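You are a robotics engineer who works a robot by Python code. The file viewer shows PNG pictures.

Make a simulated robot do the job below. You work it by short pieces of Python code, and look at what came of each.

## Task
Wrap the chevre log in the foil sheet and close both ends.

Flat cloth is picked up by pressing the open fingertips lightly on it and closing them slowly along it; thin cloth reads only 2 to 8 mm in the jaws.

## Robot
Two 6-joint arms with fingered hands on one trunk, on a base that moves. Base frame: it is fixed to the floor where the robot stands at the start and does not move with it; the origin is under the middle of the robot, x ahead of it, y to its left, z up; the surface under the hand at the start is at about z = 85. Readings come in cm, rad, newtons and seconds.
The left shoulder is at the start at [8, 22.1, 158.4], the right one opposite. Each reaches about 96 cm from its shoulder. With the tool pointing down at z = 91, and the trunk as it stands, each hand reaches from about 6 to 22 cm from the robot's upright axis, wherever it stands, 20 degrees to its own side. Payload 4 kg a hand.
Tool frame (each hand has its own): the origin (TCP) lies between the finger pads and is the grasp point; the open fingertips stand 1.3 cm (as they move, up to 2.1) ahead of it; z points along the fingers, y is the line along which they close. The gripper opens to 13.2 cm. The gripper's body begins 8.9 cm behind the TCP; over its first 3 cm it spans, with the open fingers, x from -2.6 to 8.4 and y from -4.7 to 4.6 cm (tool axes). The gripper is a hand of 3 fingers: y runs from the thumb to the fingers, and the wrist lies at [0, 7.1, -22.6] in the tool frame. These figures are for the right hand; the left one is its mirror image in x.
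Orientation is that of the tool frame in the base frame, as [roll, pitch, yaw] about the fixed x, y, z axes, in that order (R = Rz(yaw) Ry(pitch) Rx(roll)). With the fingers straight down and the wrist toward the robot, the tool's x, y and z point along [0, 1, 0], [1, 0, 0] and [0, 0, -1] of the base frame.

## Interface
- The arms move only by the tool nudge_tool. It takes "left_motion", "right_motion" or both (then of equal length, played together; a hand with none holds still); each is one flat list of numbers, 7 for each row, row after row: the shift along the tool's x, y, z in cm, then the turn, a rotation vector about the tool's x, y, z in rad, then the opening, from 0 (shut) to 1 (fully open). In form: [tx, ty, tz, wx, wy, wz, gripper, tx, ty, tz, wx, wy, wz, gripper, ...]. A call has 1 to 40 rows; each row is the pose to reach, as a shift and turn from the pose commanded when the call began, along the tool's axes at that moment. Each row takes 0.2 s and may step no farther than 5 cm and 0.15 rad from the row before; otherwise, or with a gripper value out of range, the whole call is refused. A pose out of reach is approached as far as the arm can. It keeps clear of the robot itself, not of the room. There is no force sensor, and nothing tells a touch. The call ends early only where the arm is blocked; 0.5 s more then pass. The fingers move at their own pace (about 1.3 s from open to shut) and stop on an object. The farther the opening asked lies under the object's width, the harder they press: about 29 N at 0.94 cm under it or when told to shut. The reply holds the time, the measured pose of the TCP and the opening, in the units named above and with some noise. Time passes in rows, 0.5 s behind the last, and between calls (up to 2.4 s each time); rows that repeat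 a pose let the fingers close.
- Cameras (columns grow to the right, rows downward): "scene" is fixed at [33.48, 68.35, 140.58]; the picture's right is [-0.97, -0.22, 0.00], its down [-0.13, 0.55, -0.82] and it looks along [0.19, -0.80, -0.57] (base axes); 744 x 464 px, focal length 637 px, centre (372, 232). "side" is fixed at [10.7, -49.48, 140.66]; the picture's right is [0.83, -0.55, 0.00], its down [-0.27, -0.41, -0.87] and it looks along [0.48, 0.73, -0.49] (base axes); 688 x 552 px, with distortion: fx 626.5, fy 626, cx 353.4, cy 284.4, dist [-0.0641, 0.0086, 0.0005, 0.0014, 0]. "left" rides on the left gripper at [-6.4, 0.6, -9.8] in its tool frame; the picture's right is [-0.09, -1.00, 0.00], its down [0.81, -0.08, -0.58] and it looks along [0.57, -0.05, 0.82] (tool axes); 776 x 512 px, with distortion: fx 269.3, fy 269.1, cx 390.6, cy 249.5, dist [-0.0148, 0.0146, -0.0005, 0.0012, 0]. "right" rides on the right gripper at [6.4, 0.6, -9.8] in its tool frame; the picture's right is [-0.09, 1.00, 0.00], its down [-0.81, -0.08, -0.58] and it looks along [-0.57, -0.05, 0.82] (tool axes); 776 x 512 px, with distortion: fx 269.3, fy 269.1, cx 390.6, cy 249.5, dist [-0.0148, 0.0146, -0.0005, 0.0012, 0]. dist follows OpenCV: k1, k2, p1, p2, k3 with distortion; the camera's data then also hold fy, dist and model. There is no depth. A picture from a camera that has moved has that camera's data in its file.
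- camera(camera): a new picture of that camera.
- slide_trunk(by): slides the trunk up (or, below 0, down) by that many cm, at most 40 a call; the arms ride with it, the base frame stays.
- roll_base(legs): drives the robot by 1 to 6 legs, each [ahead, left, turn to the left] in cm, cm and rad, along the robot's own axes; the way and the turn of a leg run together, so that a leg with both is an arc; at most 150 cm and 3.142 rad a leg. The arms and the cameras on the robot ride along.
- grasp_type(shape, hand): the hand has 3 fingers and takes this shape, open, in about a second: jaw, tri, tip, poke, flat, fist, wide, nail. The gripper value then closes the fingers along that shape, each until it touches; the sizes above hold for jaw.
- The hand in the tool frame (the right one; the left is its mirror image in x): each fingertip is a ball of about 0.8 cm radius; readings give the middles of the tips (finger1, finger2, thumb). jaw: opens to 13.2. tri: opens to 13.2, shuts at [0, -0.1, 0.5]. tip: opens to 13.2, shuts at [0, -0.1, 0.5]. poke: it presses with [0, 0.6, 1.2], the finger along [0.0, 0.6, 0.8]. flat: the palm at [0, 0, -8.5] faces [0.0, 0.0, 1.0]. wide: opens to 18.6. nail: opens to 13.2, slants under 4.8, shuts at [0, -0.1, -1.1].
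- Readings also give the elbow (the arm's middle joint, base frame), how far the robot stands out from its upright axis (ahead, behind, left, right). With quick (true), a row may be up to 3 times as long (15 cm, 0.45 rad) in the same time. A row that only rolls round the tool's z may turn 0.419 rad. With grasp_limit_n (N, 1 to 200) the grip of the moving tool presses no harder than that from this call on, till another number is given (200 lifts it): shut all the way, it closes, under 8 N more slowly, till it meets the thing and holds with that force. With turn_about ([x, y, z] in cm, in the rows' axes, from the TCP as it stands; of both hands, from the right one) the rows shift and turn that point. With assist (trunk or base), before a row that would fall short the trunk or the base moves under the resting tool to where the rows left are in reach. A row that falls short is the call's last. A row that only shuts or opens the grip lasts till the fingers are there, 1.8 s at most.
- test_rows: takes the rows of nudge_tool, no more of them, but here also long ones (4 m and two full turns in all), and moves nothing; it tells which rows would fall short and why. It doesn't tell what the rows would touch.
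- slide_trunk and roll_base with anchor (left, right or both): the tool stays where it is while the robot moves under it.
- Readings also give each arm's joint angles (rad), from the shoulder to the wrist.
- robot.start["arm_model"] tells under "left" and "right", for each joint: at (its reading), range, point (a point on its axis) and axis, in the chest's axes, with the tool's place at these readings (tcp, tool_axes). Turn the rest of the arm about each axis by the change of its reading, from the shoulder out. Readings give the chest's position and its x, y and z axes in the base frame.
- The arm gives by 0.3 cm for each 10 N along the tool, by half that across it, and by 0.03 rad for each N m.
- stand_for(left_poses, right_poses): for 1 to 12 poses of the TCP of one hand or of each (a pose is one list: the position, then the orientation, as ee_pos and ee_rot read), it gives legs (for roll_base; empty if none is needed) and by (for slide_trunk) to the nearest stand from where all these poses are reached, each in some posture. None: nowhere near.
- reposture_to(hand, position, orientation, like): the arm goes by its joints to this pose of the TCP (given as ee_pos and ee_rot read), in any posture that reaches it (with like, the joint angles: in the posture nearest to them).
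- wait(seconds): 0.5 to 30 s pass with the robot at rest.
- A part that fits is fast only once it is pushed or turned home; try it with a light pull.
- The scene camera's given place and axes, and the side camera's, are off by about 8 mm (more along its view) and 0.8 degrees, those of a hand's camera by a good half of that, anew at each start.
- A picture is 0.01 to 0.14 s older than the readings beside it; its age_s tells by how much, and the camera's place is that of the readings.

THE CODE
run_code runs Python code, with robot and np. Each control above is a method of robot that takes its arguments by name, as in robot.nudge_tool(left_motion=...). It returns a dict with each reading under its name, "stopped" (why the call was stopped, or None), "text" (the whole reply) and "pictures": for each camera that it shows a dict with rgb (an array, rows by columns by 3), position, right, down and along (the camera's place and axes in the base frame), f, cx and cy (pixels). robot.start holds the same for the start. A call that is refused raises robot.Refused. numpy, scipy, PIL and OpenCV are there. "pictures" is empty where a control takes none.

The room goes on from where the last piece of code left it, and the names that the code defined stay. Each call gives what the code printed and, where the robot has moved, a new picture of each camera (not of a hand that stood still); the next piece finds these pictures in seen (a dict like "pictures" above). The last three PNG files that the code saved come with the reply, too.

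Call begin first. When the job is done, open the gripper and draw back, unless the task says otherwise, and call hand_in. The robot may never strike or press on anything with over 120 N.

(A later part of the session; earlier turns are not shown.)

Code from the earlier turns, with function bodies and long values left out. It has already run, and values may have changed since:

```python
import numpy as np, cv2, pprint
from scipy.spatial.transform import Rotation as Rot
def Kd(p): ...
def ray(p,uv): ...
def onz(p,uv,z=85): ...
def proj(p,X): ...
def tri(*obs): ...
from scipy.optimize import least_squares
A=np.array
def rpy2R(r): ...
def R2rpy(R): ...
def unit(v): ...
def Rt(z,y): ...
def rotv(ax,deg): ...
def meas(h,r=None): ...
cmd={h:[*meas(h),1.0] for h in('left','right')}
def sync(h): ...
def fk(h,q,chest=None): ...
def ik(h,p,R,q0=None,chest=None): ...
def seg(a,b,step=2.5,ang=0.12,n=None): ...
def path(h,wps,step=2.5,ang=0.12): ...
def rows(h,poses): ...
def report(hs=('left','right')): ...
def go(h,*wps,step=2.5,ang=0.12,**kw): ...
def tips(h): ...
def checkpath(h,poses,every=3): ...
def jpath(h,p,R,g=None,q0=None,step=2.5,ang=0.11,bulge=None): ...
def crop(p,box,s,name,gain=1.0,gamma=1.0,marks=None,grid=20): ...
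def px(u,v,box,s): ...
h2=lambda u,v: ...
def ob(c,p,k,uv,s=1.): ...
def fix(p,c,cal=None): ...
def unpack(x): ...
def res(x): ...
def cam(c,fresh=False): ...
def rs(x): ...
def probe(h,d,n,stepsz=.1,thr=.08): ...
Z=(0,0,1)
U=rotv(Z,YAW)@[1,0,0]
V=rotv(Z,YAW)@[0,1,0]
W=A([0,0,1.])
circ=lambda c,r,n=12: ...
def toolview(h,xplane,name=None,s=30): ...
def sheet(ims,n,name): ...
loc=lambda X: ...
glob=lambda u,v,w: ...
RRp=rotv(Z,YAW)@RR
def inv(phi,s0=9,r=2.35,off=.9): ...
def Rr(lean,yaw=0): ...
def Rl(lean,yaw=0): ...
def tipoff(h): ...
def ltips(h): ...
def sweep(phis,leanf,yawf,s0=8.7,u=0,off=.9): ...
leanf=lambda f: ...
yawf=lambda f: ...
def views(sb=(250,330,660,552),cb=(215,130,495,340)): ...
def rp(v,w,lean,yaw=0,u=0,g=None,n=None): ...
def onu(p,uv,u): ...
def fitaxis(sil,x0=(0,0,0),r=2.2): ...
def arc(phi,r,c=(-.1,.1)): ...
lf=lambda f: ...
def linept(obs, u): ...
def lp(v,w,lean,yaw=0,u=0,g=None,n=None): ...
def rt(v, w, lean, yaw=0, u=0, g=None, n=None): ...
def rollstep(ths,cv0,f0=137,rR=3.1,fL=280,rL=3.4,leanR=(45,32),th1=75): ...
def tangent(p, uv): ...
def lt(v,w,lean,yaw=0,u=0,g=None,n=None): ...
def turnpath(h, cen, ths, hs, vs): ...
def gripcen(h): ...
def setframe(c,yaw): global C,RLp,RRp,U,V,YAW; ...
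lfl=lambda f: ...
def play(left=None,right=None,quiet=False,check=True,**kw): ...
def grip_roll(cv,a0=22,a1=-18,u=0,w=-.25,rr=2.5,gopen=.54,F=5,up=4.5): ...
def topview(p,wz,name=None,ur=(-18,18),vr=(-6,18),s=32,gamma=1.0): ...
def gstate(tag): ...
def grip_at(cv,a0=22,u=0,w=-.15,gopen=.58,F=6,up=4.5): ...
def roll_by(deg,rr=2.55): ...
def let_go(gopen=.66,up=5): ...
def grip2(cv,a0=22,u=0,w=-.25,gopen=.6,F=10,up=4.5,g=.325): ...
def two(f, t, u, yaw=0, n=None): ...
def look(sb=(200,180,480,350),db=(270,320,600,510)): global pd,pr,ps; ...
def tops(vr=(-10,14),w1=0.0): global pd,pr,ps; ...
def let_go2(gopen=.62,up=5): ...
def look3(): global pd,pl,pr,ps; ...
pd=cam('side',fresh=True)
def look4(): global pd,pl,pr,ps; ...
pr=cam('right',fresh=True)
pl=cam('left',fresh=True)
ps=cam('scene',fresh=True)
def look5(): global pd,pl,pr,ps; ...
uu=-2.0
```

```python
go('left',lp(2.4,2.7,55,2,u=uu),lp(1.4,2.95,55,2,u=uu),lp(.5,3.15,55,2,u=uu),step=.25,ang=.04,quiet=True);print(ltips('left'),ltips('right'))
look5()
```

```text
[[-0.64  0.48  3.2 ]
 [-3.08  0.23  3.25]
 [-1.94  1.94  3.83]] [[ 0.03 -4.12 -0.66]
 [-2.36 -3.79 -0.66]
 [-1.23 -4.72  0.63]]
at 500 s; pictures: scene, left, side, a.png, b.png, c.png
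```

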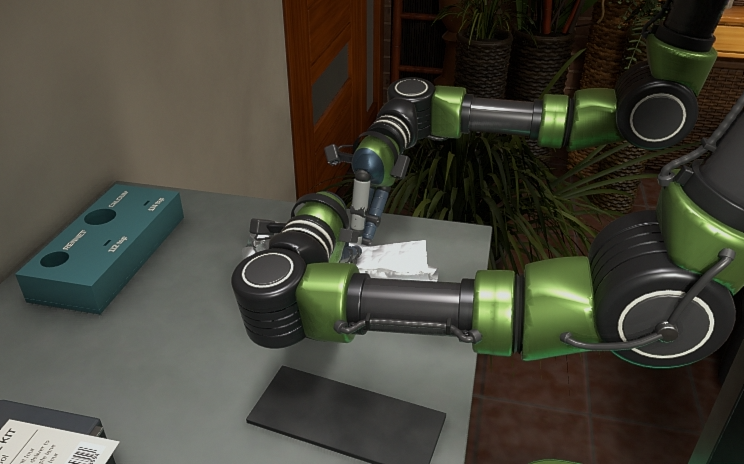

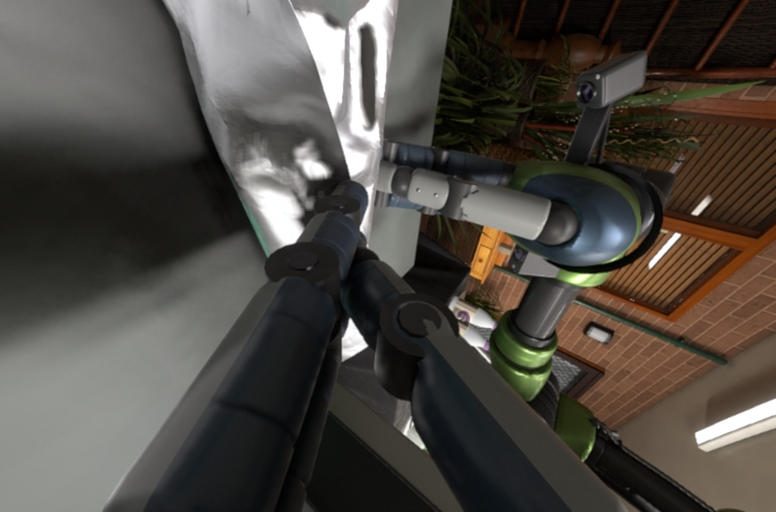

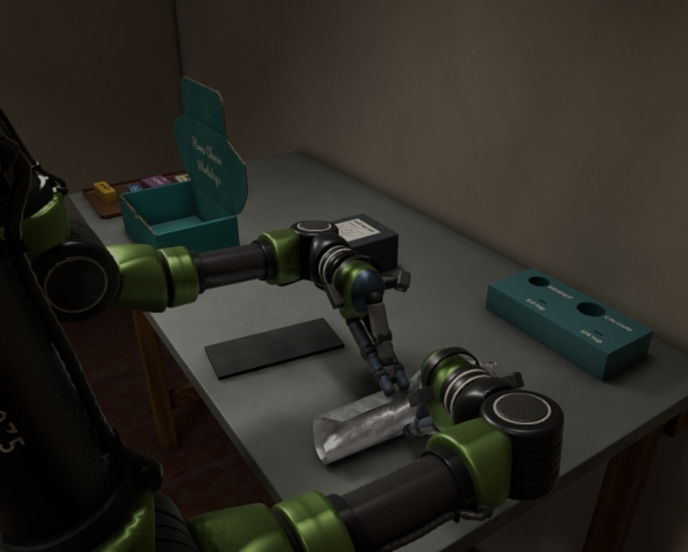

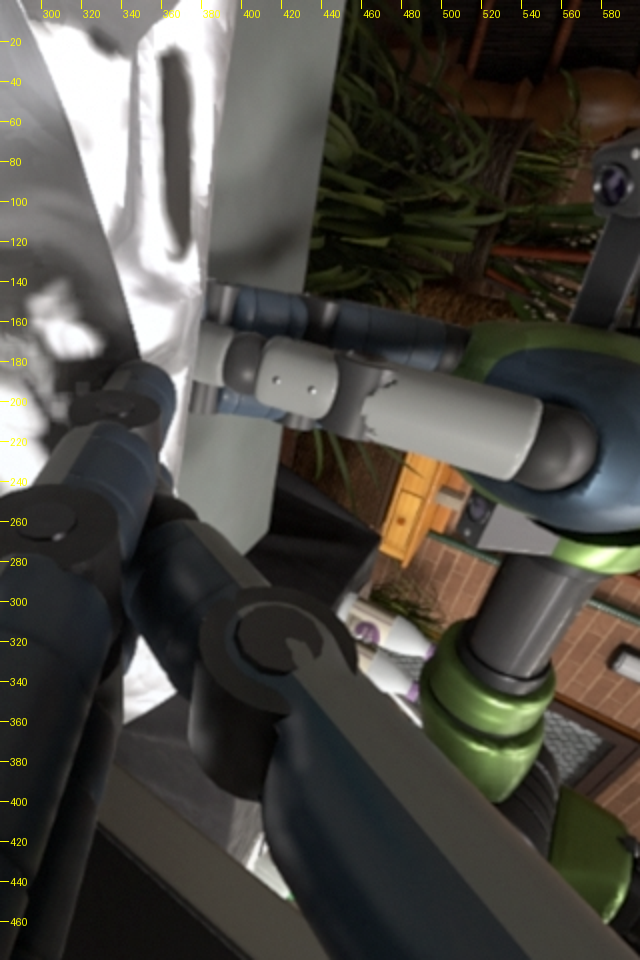

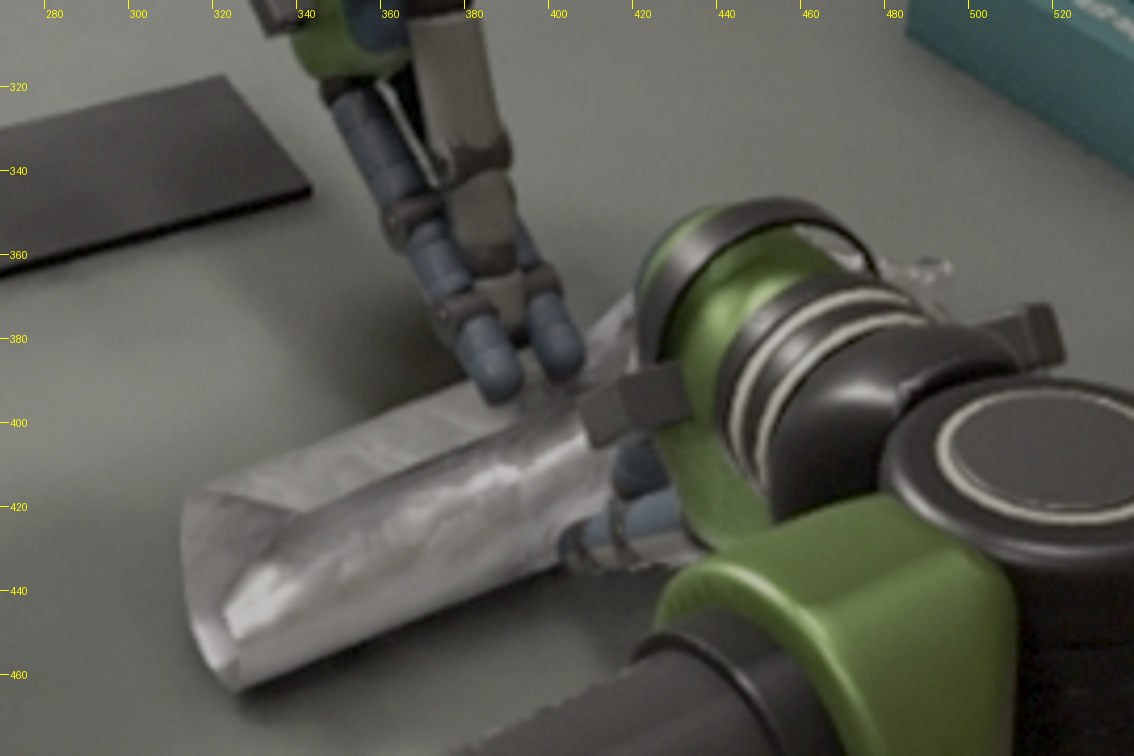

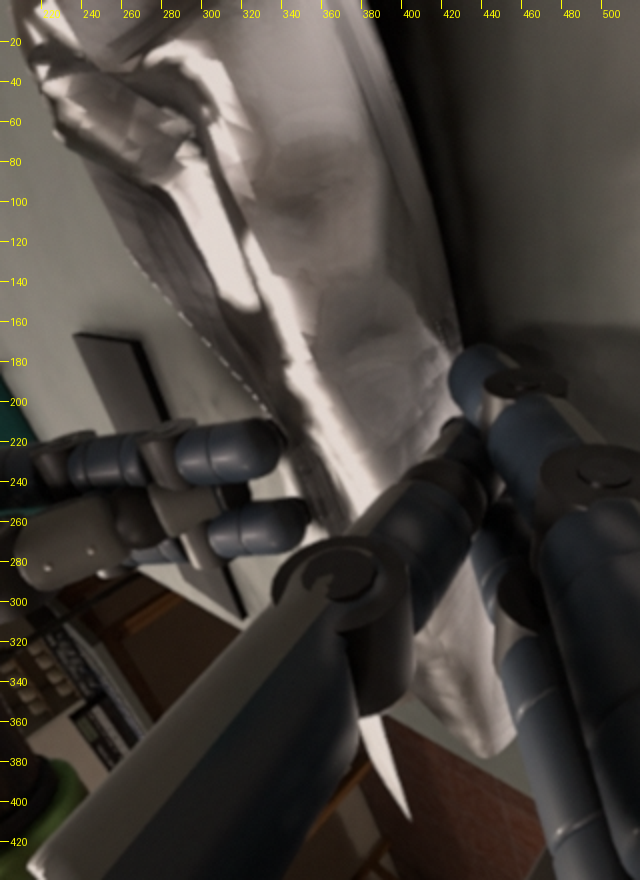

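```python
go('right',rp(-5.5,0,42,-8,u=-1.2),rp(-10,5,38,-8,u=-2),step=.8,quiet=True)
last=robot.grasp_type(shape='jaw',hand='right');cmd['right'][2]=1
def Rn(tilt,roll,yaw=0):
    # tool tilted forward (toward +U) by tilt, then turned by roll about the wrist's last axis (positive = about +U sense)
    R0=rotv(Z,yaw)@rotv(V,-tilt)@RRp
    return R0
ax7=None
q=A(last['right_joint angles']);p,R,ex=fk('right',q)
q2=q.copy();q2[6]+=.1;p2,R2,_=fk('right',q2)
w=Rot.from_matrix(R.T@R2).as_rotvec()/.1;print('last axis in tool',w,'tcp motion',R.T@(p2-p)/.1)
for tilt in (30,45,55,65):
    for roll in (-90,-45,0,45,90,135,180):
        R=Rn(tilt,0)@Rot.from_rotvec([0,0,np.radians(roll)]).as_matrix()
        if roll==-90: q0=A([0,0,0,2.,0,-1.5,0.])
        q0,e=ik('right',glob(-11,-.5,1),R,q0);print(tilt,roll,q0,e,R[:,2])
```

```text
last axis in tool [-0.   -0.64  0.77] tcp motion [-9.07 -0.35 -0.29]
30 -90 [-0.66 -0.02  0.    1.86  0.13 -1.97  0.81] 0.0 [ 0.5  -0.05 -0.87]
30 -45 [-0.59 -0.15  0.    1.96  0.37 -1.51  1.39] 0.0 [ 0.5  -0.05 -0.87]
30 0 [-0.63 -0.28  0.    2.01  0.28 -0.92  2.04] 0.0 [ 0.5  -0.05 -0.87]
30 45 [-0.67 -0.33  0.    2.   -0.2  -0.59  3.  ] 2.58 [ 0.5  -0.05 -0.87]
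30 90 [-0.38 -0.45  0.    1.93  0.36 -0.16  3.  ] 11.73 [ 0.5  -0.05 -0.87]
30 135 [-0.98 -0.09  0.    1.77  2.02  1.66  1.9 ] 0.0 [ 0.5  -0.05 -0.87]
30 180 [-0.9  -0.    0.    1.73  2.31  2.01  2.5 ] 0.5 [ 0.5  -0.05 -0.87]
45 -90 [-0.78 -0.13  0.    1.92 -0.07 -1.73  0.88] 0.0 [ 0.7  -0.07 -0.71]
45 -45 [-0.71 -0.26  0.    1.99  0.16 -1.22  1.4 ] 0.0 [ 0.7  -0.07 -0.71]
45 0 [-0.76 -0.37  0.    1.97  0.01 -0.6   2.13] 0.0 [ 0.7  -0.07 -0.71]
45 45 [-0.67 -0.41  0.    1.95 -0.32 -0.28  3.  ] 4.56 [ 0.7  -0.07 -0.71]
45 90 [-1.07 -0.26  0.    1.74  1.63  1.17  1.63] 0.0 [ 0.7  -0.07 -0.71]
45 135 [-1.09 -0.13  0.    1.66  1.8   1.66  2.17] 0.0 [ 0.7  -0.07 -0.71]
45 180 [-1.02 -0.05  0.    1.69  2.17  1.96  2.75] 0.0 [ 0.7  -0.07 -0.71]
55 -90 [-0.87 -0.19  0.    1.91 -0.21 -1.57  0.96] 0.0 [ 0.81 -0.09 -0.57]
55 -45 [-0.8  -0.32  0.    1.96 -0.01 -1.02  1.46] 0.0 [ 0.81 -0.09 -0.57]
55 0 [-0.85 -0.4   0.    1.9  -0.35 -0.42  2.38] 0.0 [ 0.81 -0.09 -0.57]
55 45 [-1.   -0.37  0.    1.76  1.44  0.64  1.16] 0.0 [ 0.81 -0.09 -0.57]
55 90 [-1.12 -0.25  0.    1.61  1.41  1.25  1.81] 0.0 [ 0.81 -0.09 -0.57]
55 135 [-1.14 -0.13  0.    1.56  1.66  1.71  2.34] 0.0 [ 0.81 -0.09 -0.57]
55 180 [-1.08 -0.07  0.    1.62  2.07  1.93  2.93] 0.0 [ 0.81 -0.09 -0.57]
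65 -90 [-0.96 -0.23  0.    1.86 -0.38 -1.42  1.08] 0.0 [ 0.9  -0.09 -0.42]
65 -45 [-0.89 -0.36  0.    1.9  -0.23 -0.84  1.59] 0.0 [ 0.9  -0.09 -0.42]
65 0 [-0.92 -0.41  0.    1.8  -1.   -0.31  2.94] 0.0 [ 0.9  -0.09 -0.42]
65 45 [-1.05 -0.34  0.    1.62  1.12  0.77  1.4 ] 0.0 [ 0.9  -0.09 -0.42]
65 90 [-1.15 -0.21  0.    1.46  1.22  1.37  1.97] 0.0 [ 0.9  -0.09 -0.42]
65 135 [-1.18 -0.1   0.    1.42  1.53  1.77  2.51] 0.0 [ 0.9  -0.09 -0.42]
65 180 [-1.12 -0.08  0.    1.57  1.97  1.91  3.  ] 1.48 [ 0.9  -0.09 -0.42]
at 503 s; pictures: scene, right, side
```

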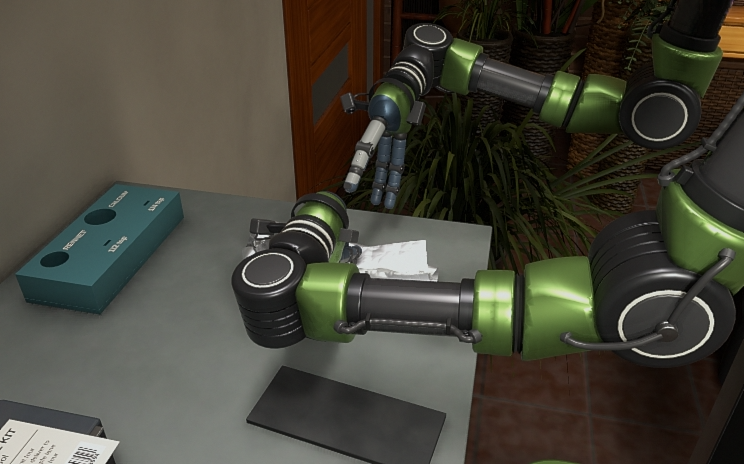

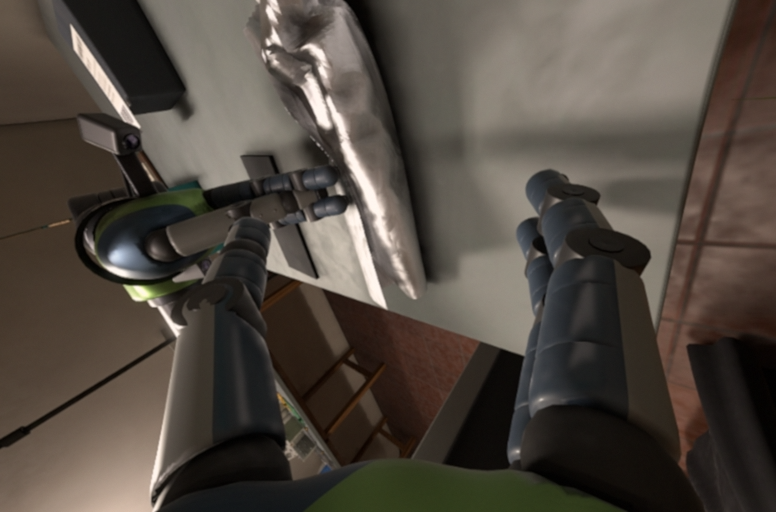

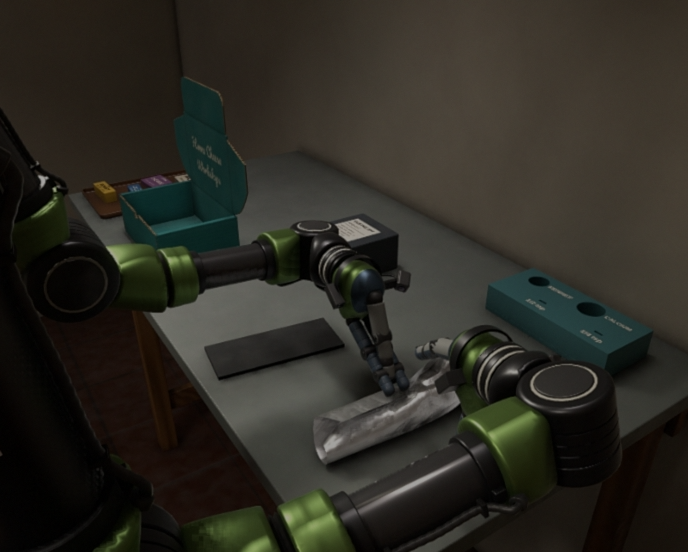

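```python
def Rn(tilt,roll=0,yaw=0,lean=0):
    return rotv(Z,yaw)@rotv(U,lean)@rotv(V,-tilt)@RRp@rotv([0,0,1],roll)
def rn(u,v,w,tilt,roll=0,yaw=0,lean=0,g=None,n=None):
    R=Rn(tilt,roll,yaw,lean);return (glob(u,v,w)-R@A([0,0,.45]),R,g,n)
P=path('right',[rn(-9,-9,7,15,0,0,20,g=.7),rn(-15,-3,7,40,-10),rn(-16,-.6,4,45,-10)],1.8,.08)
checkpath('right',P,3)
play(right=P,quiet=True)
pr=cam('right',fresh=True);pd=cam('side',fresh=True);pl=cam('left',fresh=True)
crop(pr,(280,20,500,280),4,'c',gamma=1.2)
print(last['right_elbow'],last['left_elbow'])
```

```text
0 [48.73 -9.36 95.07] [ 0.14 -0.05  0.    1.84  1.28 -1.52  1.76] 0.0
3 [44.41 -8.89 94.87] [ 0.05 -0.2   0.    2.07  1.07 -1.47  1.73] 0.0
6 [41.6  -7.05 94.79] [-0.15 -0.33  0.    2.21  0.84 -1.32  1.7 ] 0.0
9 [39.54 -4.51 94.77] [-0.43 -0.41  0.    2.27  0.54 -1.11  1.76] 0.0
12 [37.48 -1.98 94.74] [-0.76 -0.45  0.    2.27  0.13 -0.98  1.98] 0.0
15 [36.71  0.52 91.72] [-0.92 -0.44  0.    2.14 -0.09 -0.8   2.16] 0.0
[0.51, -32.0, 107.64] [18.92, 22.29, 107.31]
at 507 s; pictures: scene, right, side, c.png
```

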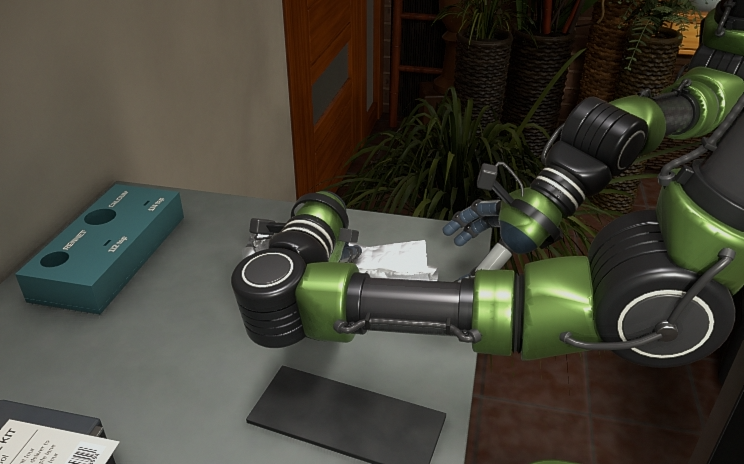

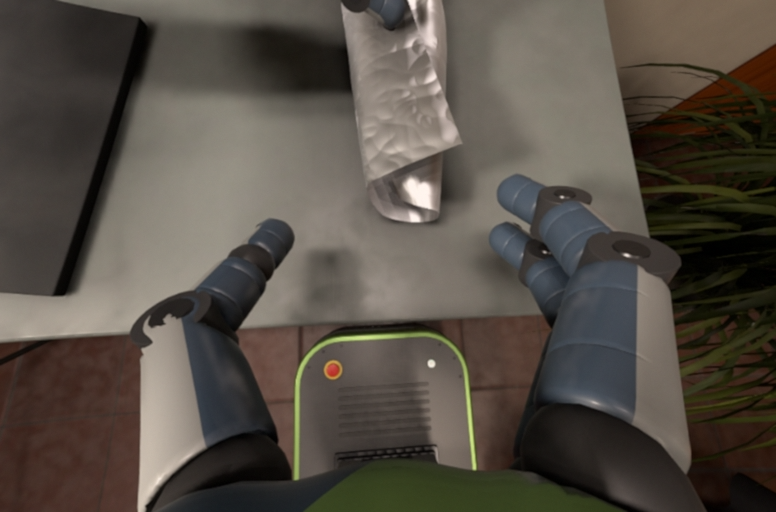

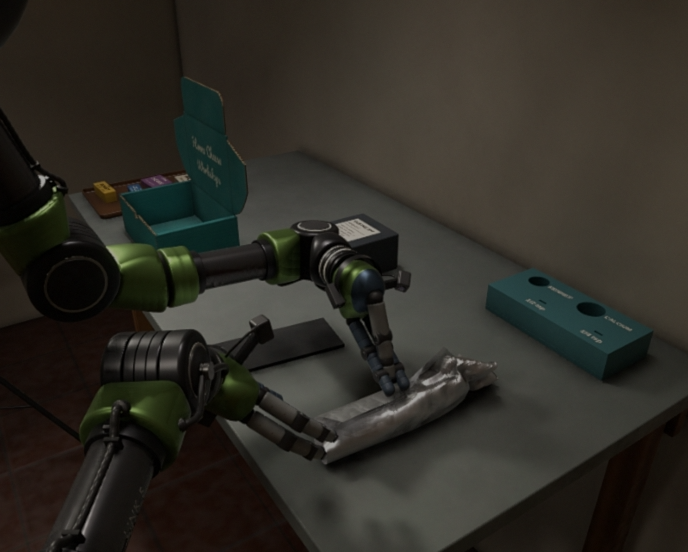

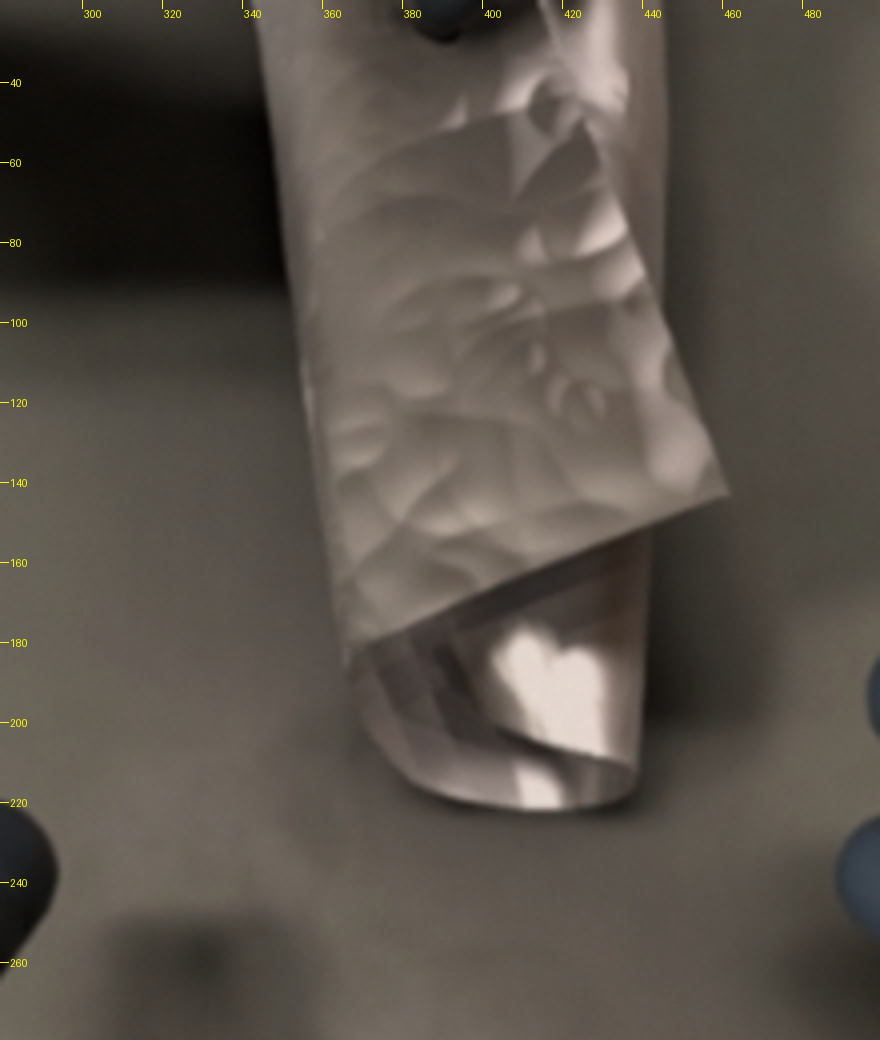

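```python
ps=cam('scene',fresh=True)
crop(ps,(345,225,455,300),10,'a',gamma=1.3)
X,r=tri((pr,(461.5,143)),(ps,(426,240.5)));print('corner',loc(X),r)
X,r=tri((pr,(366,183)),(ps,(427.5,266)));print('left crease',loc(X),r)
print('bottom',loc(onz(pr,(412,221.5),85.1)),loc(onz(pr,(438,213),86.0)))
for y,xl,xr in [(30,345,446),(90,352,445),(150,361,442)]:
    print(y,loc(onz(pr,(xl,y),87.4)),loc(onz(pr,(xr,y),87.2)))
crop(pd,(290,330,520,480),5,'b',gamma=.65,marks=[glob(-7,-.6,2.2),glob(8,-.2,2.2)])
```

```text
corner [-11.68  -3.23   4.46] [0.11, 0.11]
left crease [-13.21   0.96   3.35] [0.15, 0.15]
bottom [-13.48  -2.03  -2.3 ] [-13.03  -3.61  -1.4 ]
30 [-1.14  3.41  0.  ] [-0.05 -3.52 -0.2 ]
90 [-5.63  2.57  0.  ] [-4.8  -3.57 -0.2 ]
150 [-9.78  1.66  0.  ] [-9.2  -3.48 -0.2 ]
at 507 s; pictures: a.png, b.png
```

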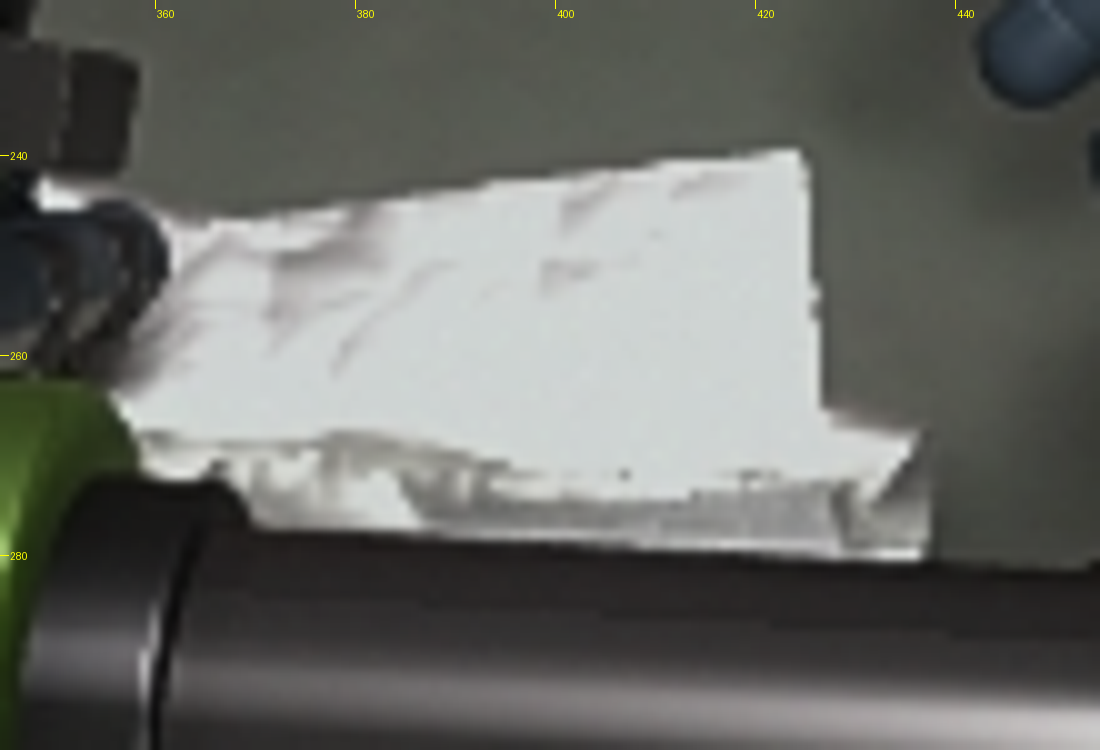

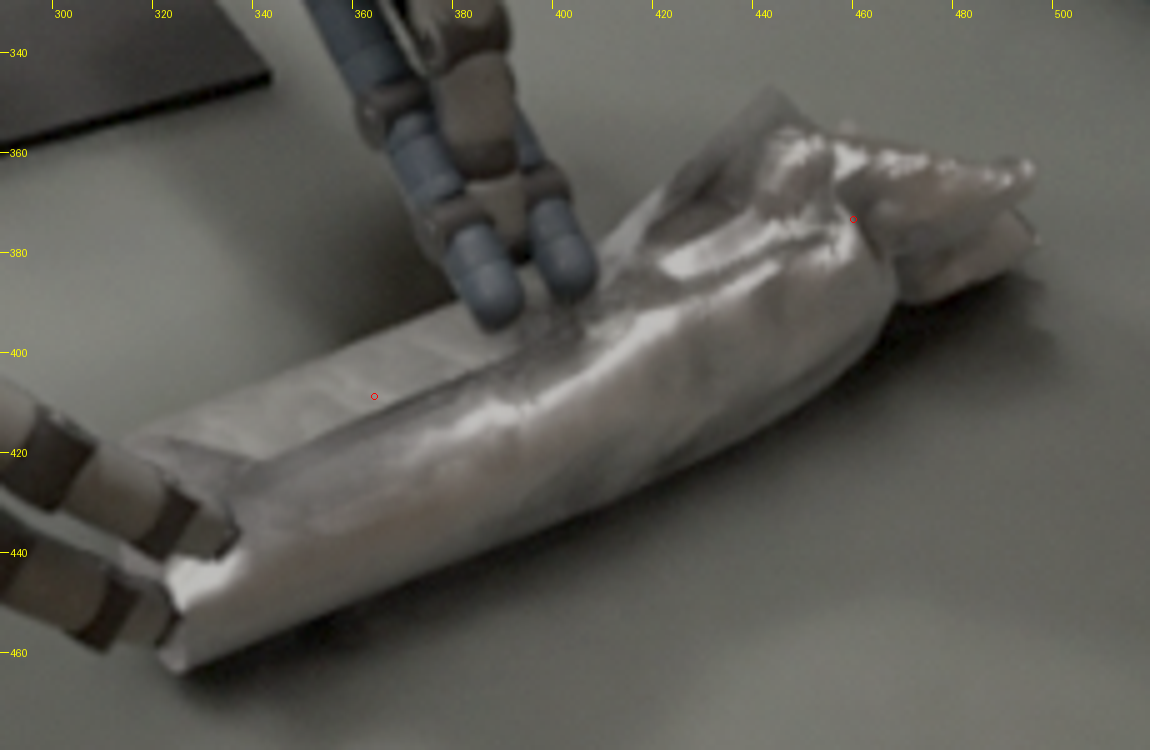

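```python
P=path('right',[rn(-15,-1.2,5,45,0,0,8,g=.62),rn(-10.7,-1.1,.55,45,0,0,10)],1,.06);checkpath('right',P,4)
play(right=P,quiet=True,grasp_limit_n=7);print(ltips('right'))
pr=cam('right',fresh=True);crop(pr,(270,60,530,330),3.4,'a',gamma=1.2)
go('right',rn(-10.6,-1.1,.45,45,0,0,14,g=.35,n=5),rn(-10.3,-1.1,.3,45,0,0,18,g=.12,n=6),rn(-10.1,-1.1,.2,45,0,0,18,g=0,n=3),(None,None,0,4),quiet=True);print(ltips('right'),last['right_finger_gap'],ltips('left'))
pr=cam('right',fresh=True);crop(pr,(270,60,530,330),3.4,'c',gamma=1.2)
pl=cam('left',fresh=True);crop(pl,(200,0,560,512),1.8,'b',gamma=1)
```

```text
0 [36.89  0.37 91.92] [-0.9  -0.45  0.    2.14 -0.07 -0.75  2.18] 0.0
4 [37.63 -0.23 92.72] [-0.83 -0.51  0.    2.15 -0.02 -0.54  2.27] 0.0
8 [40.08 -0.43 90.17] [-0.73 -0.46  0.    2.04  0.19 -0.47  2.05] 0.0
11 [41.92 -0.59 88.26] [-0.66 -0.42  0.    1.96  0.37 -0.43  1.86] 0.0
[[ -9.75  -5.97   0.28]
 [-11.4   -5.64  -1.41]
 [-10.57   3.94   1.16]]
[[ -9.12  -1.9    0.7 ]
 [-10.85  -1.47  -0.98]
 [-10.13  -0.19   0.43]] 0.79 [[-0.63  0.45  3.23]
 [-3.07  0.19  3.28]
 [-1.93  1.9   3.86]]
at 514 s; pictures: scene, right, side, a.png, c.png, b.png
```

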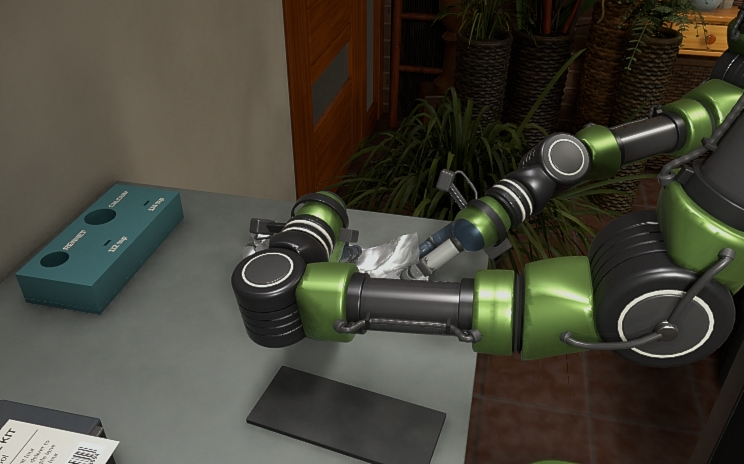

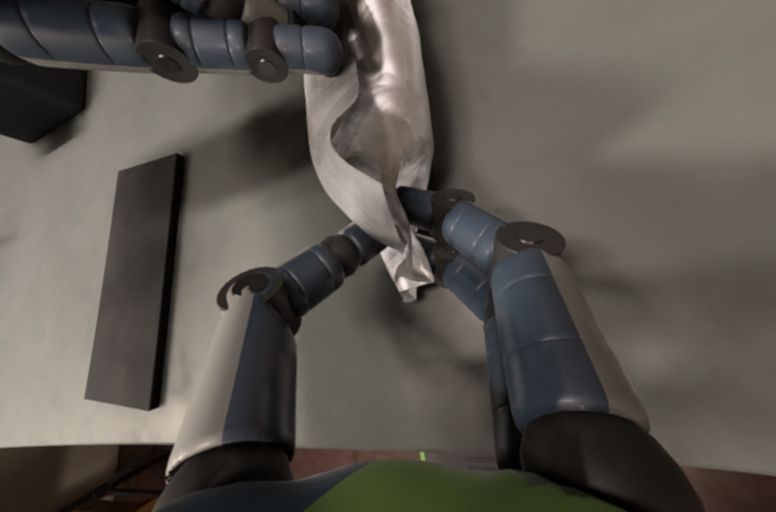

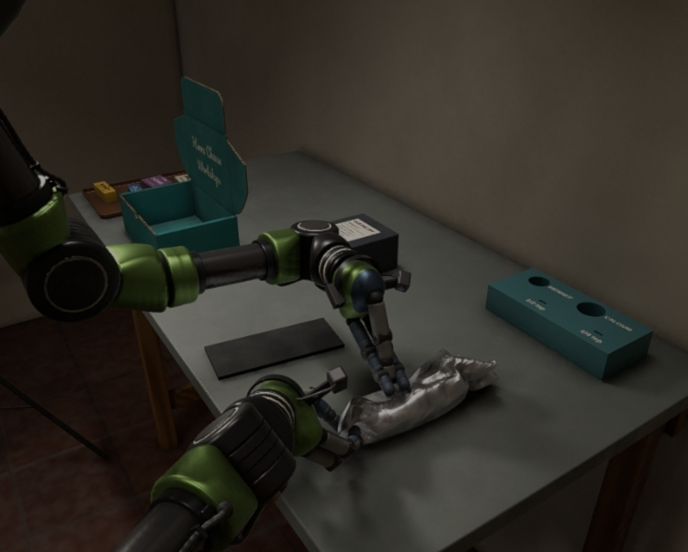

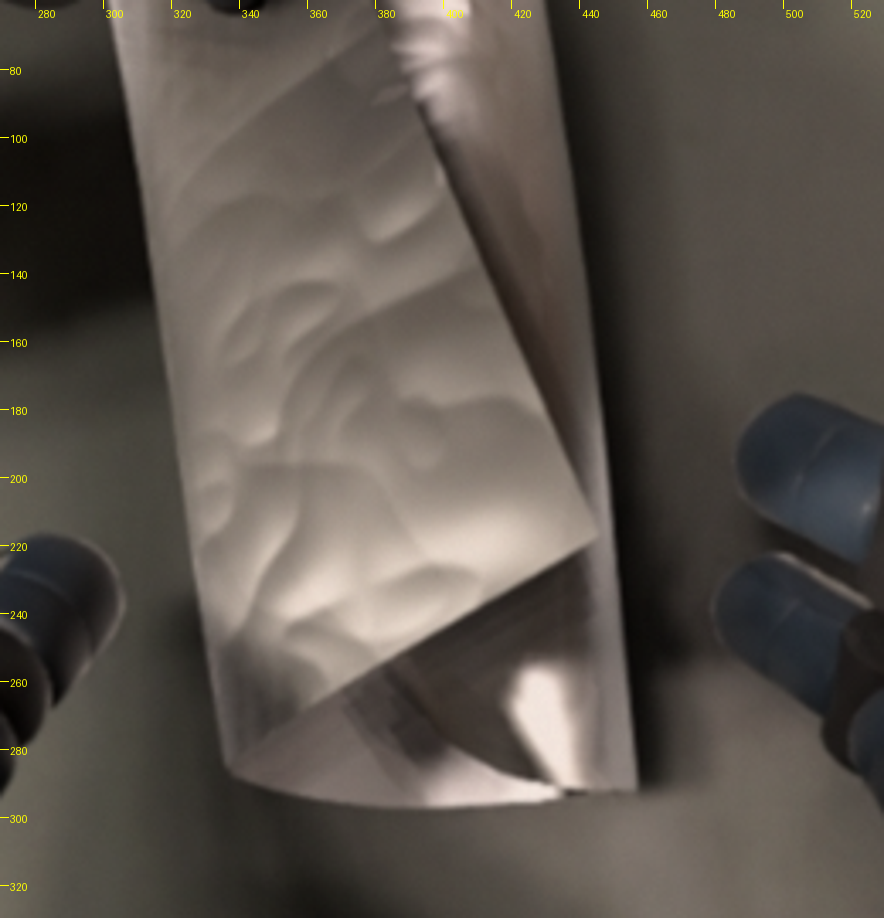

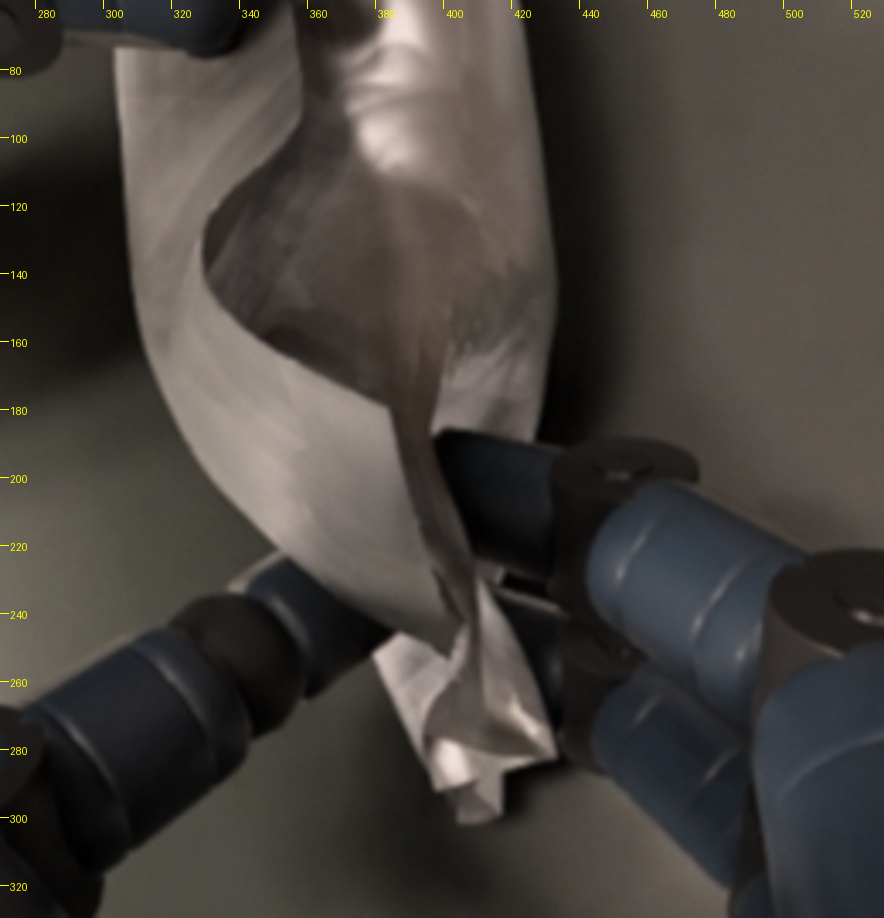

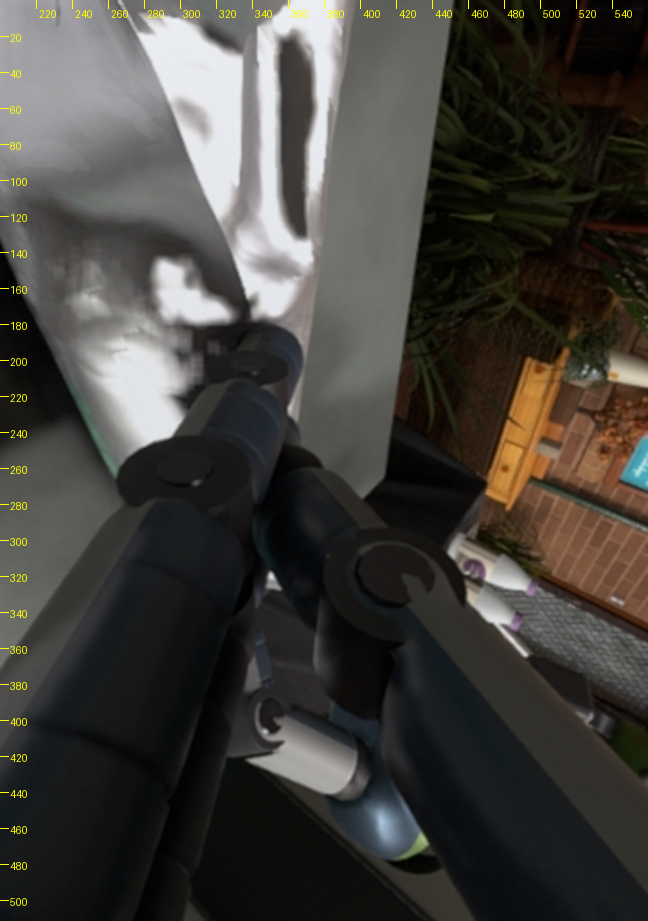

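```python
def smooth_twist(h,keys,n,chest=None,wj=3.0):
    # keys: list of (pos_of_tip_centre(local), R); returns poses whose wrist joints run smoothly
    q=A(last[h+'_joint angles'],float);pa,Ra,_=fk(h,q);dp=cmd[h][0]-pa;dR=cmd[h][1]@Ra.T
    Q=[q]+[k[1] for k in keys];Cn=[cmd[h][0]+cmd[h][1]@A([0,0,.45])]+[k[0] for k in keys]
    out=[];qs=[]
    for i in range(len(keys)):
        for s in np.arange(1,n[i]+1)/n[i]:
            qq=Q[i]+(Q[i+1]-Q[i])*s;c=Cn[i]+(Cn[i+1]-Cn[i])*s
            def f(x):
                z=qq.copy();z[[0,1,3]]=x;p,R,_=fk(h,z);return p+dp+dR@R@A([0,0,.45])-c
            qq[[0,1,3]]=least_squares(f,qq[[0,1,3]]).x;p,R,_=fk(h,qq);out.append((p+dp,dR@R,cmd[h][2]));qs.append(qq)
    return out,qs
print(last['right_joint angles'])
keys=[]
for (u,w,tilt,roll,lean,q0) in [(-10,.7,50,40,16,[-.9,-.4,0,1.8,1.2,.3,1.2]),(-9.8,1.1,58,90,0,[-1.1,-.25,0,1.6,1.4,1.2,1.8]),(-9.5,1.3,60,150,0,[-1.15,-.1,0,1.5,1.7,1.8,2.6])]:
    p,R,_,_=rn(u,-1.1,w,tilt,roll,0,lean);q,e=ik('right',p,R,q0);print(q,e);keys.append((glob(u,-1.1,w),q))
P,qs=smooth_twist('right',keys,[10,12,12])
def desc(R):
    z=R[:,2];return np.round([np.degrees(np.arcsin(-z@W)),np.degrees(np.arctan2(z@V,z@U)),np.degrees(np.arctan2(-R[:,1]@W,-R[:,1]@V))])
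for (p,R,g),q in list(zip(P,qs))[::2]: print(q,desc(R),fk('right',q)[2][5])
print(max(Rot.from_matrix(a[1].T@b[1]).magnitude() for a,b in zip(P,P[1:])))
print(robot.test_rows(right_motion=rows('right',P))['text'])
```

```text
[-0.59, -0.443, 0.0, 1.916, 0.826, -0.346, 1.471]
[-0.83 -0.43  0.    1.8   1.21  0.41  1.58] 0.0
[-1.09 -0.25  0.    1.59  1.34  1.24  1.86] 0.0
[-1.11 -0.1   0.    1.53  1.71  1.79  2.6 ] 0.0
[-0.61 -0.45  0.    1.9   0.86 -0.27  1.48] [42. 17. 21.] [ 24.61 -10.31 100.36]
[-0.65 -0.45  0.    1.88  0.94 -0.12  1.5 ] [40. 17. 27.] [23.74 -9.88 99.45]
[-0.7  -0.46  0.    1.86  1.02  0.03  1.53] [39. 16. 33.] [22.94 -9.25 98.68]
[-0.75 -0.45  0.    1.84  1.09  0.19  1.55] [39. 16. 39.] [22.24 -8.42 98.06]
[-0.81 -0.44  0.    1.82  1.17  0.34  1.57] [38. 14. 45.] [21.63 -7.4  97.61]
[-0.87 -0.42  0.    1.79  1.22  0.48  1.61] [38. 13. 51.] [21.1  -6.29 97.19]
[-0.92 -0.4   0.    1.77  1.24  0.62  1.65] [37. 11. 57.] [20.63 -5.15 96.68]
[-0.97 -0.38  0.    1.73  1.26  0.76  1.7 ] [36.  9. 64.] [20.23 -3.9  96.18]
[-1.01 -0.35  0.    1.7   1.29  0.9   1.75] [35.  7. 71.] [19.91 -2.52 95.71]
[-1.05 -0.32  0.    1.66  1.31  1.04  1.79] [34.  5. 78.] [19.7  -0.98 95.26]
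[-1.09 -0.28  0.    1.62  1.33  1.18  1.84] [33.  2. 86.] [19.63  0.74 94.84]
[-1.1  -0.25  0.    1.59  1.37  1.29  1.93] [33.  2. 96.] [19.79  2.04 94.92]
[-1.11 -0.23  0.    1.6   1.43  1.38  2.05] [ 33.   3. 109.] [20.08  2.82 95.43]
[-1.11 -0.21  0.    1.59  1.5   1.47  2.17] [ 33.   4. 121.] [20.4   3.67 95.87]
[-1.11 -0.19  0.    1.58  1.56  1.56  2.29] [ 33.   4. 132.] [20.77  4.62 96.27]
[-1.12 -0.16  0.    1.57  1.62  1.65  2.41] [ 32.   3. 141.] [21.22  5.69 96.62]
[-1.12 -0.13  0.    1.55  1.68  1.74  2.53] [ 31.   2. 150.] [21.76  6.91 96.94]
0.09528817520468251
every row is in reach
right fingertips at the last pose, as now bent (base frame): [[42.9, -0.5, 87.4], [44.0, 0.6, 89.2], [43.6, -1.3, 89.0]]
at 514 s; pictures: scene, side
```

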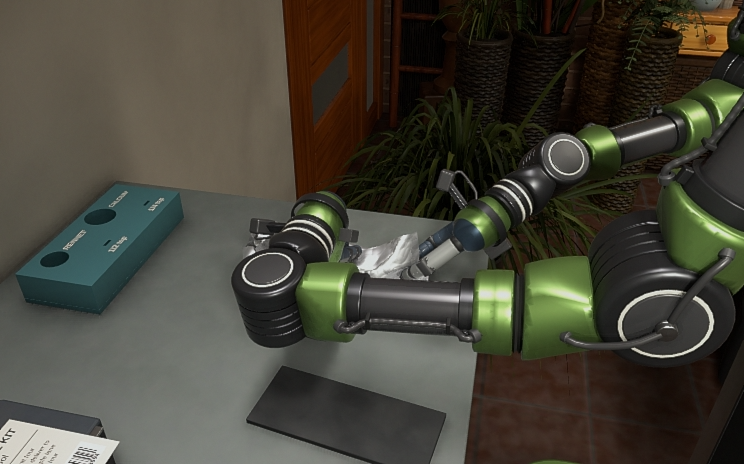

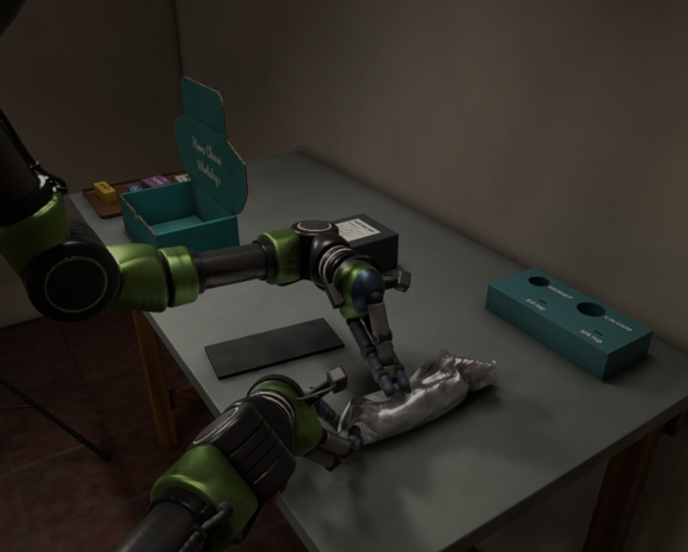

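```python
play(right=P[:22],quiet=True,check=False);print(ltips('right'),last['right_finger_gap'],last['right_joint angles'],ltips('left'))
def lookn():
    global pl,pd,pr,ps
    pl=cam('left',fresh=True);pd=cam('side',fresh=True);pr=cam('right',fresh=True);ps=cam('scene',fresh=True)
    crop(pr,(220,0,560,340),2.6,'a',gamma=1.1);crop(pd,(290,330,520,480),4.5,'b',gamma=.65);crop(ps,(330,200,470,300),7,'c',gamma=1.2)
lookn()
```

```text
[[ -9.97  -2.21   0.56]
 [-10.04   0.28   0.45]
 [ -9.48  -0.95   1.71]] 0.37 [-1.103, -0.253, 0.0, 1.59, 1.335, 1.25, 1.871] [[-0.63  0.45  3.23]
 [-3.07  0.2   3.28]
 [-1.93  1.92  3.85]]
at 519 s; pictures: scene, right, side, a.png, b.png, c.png
```

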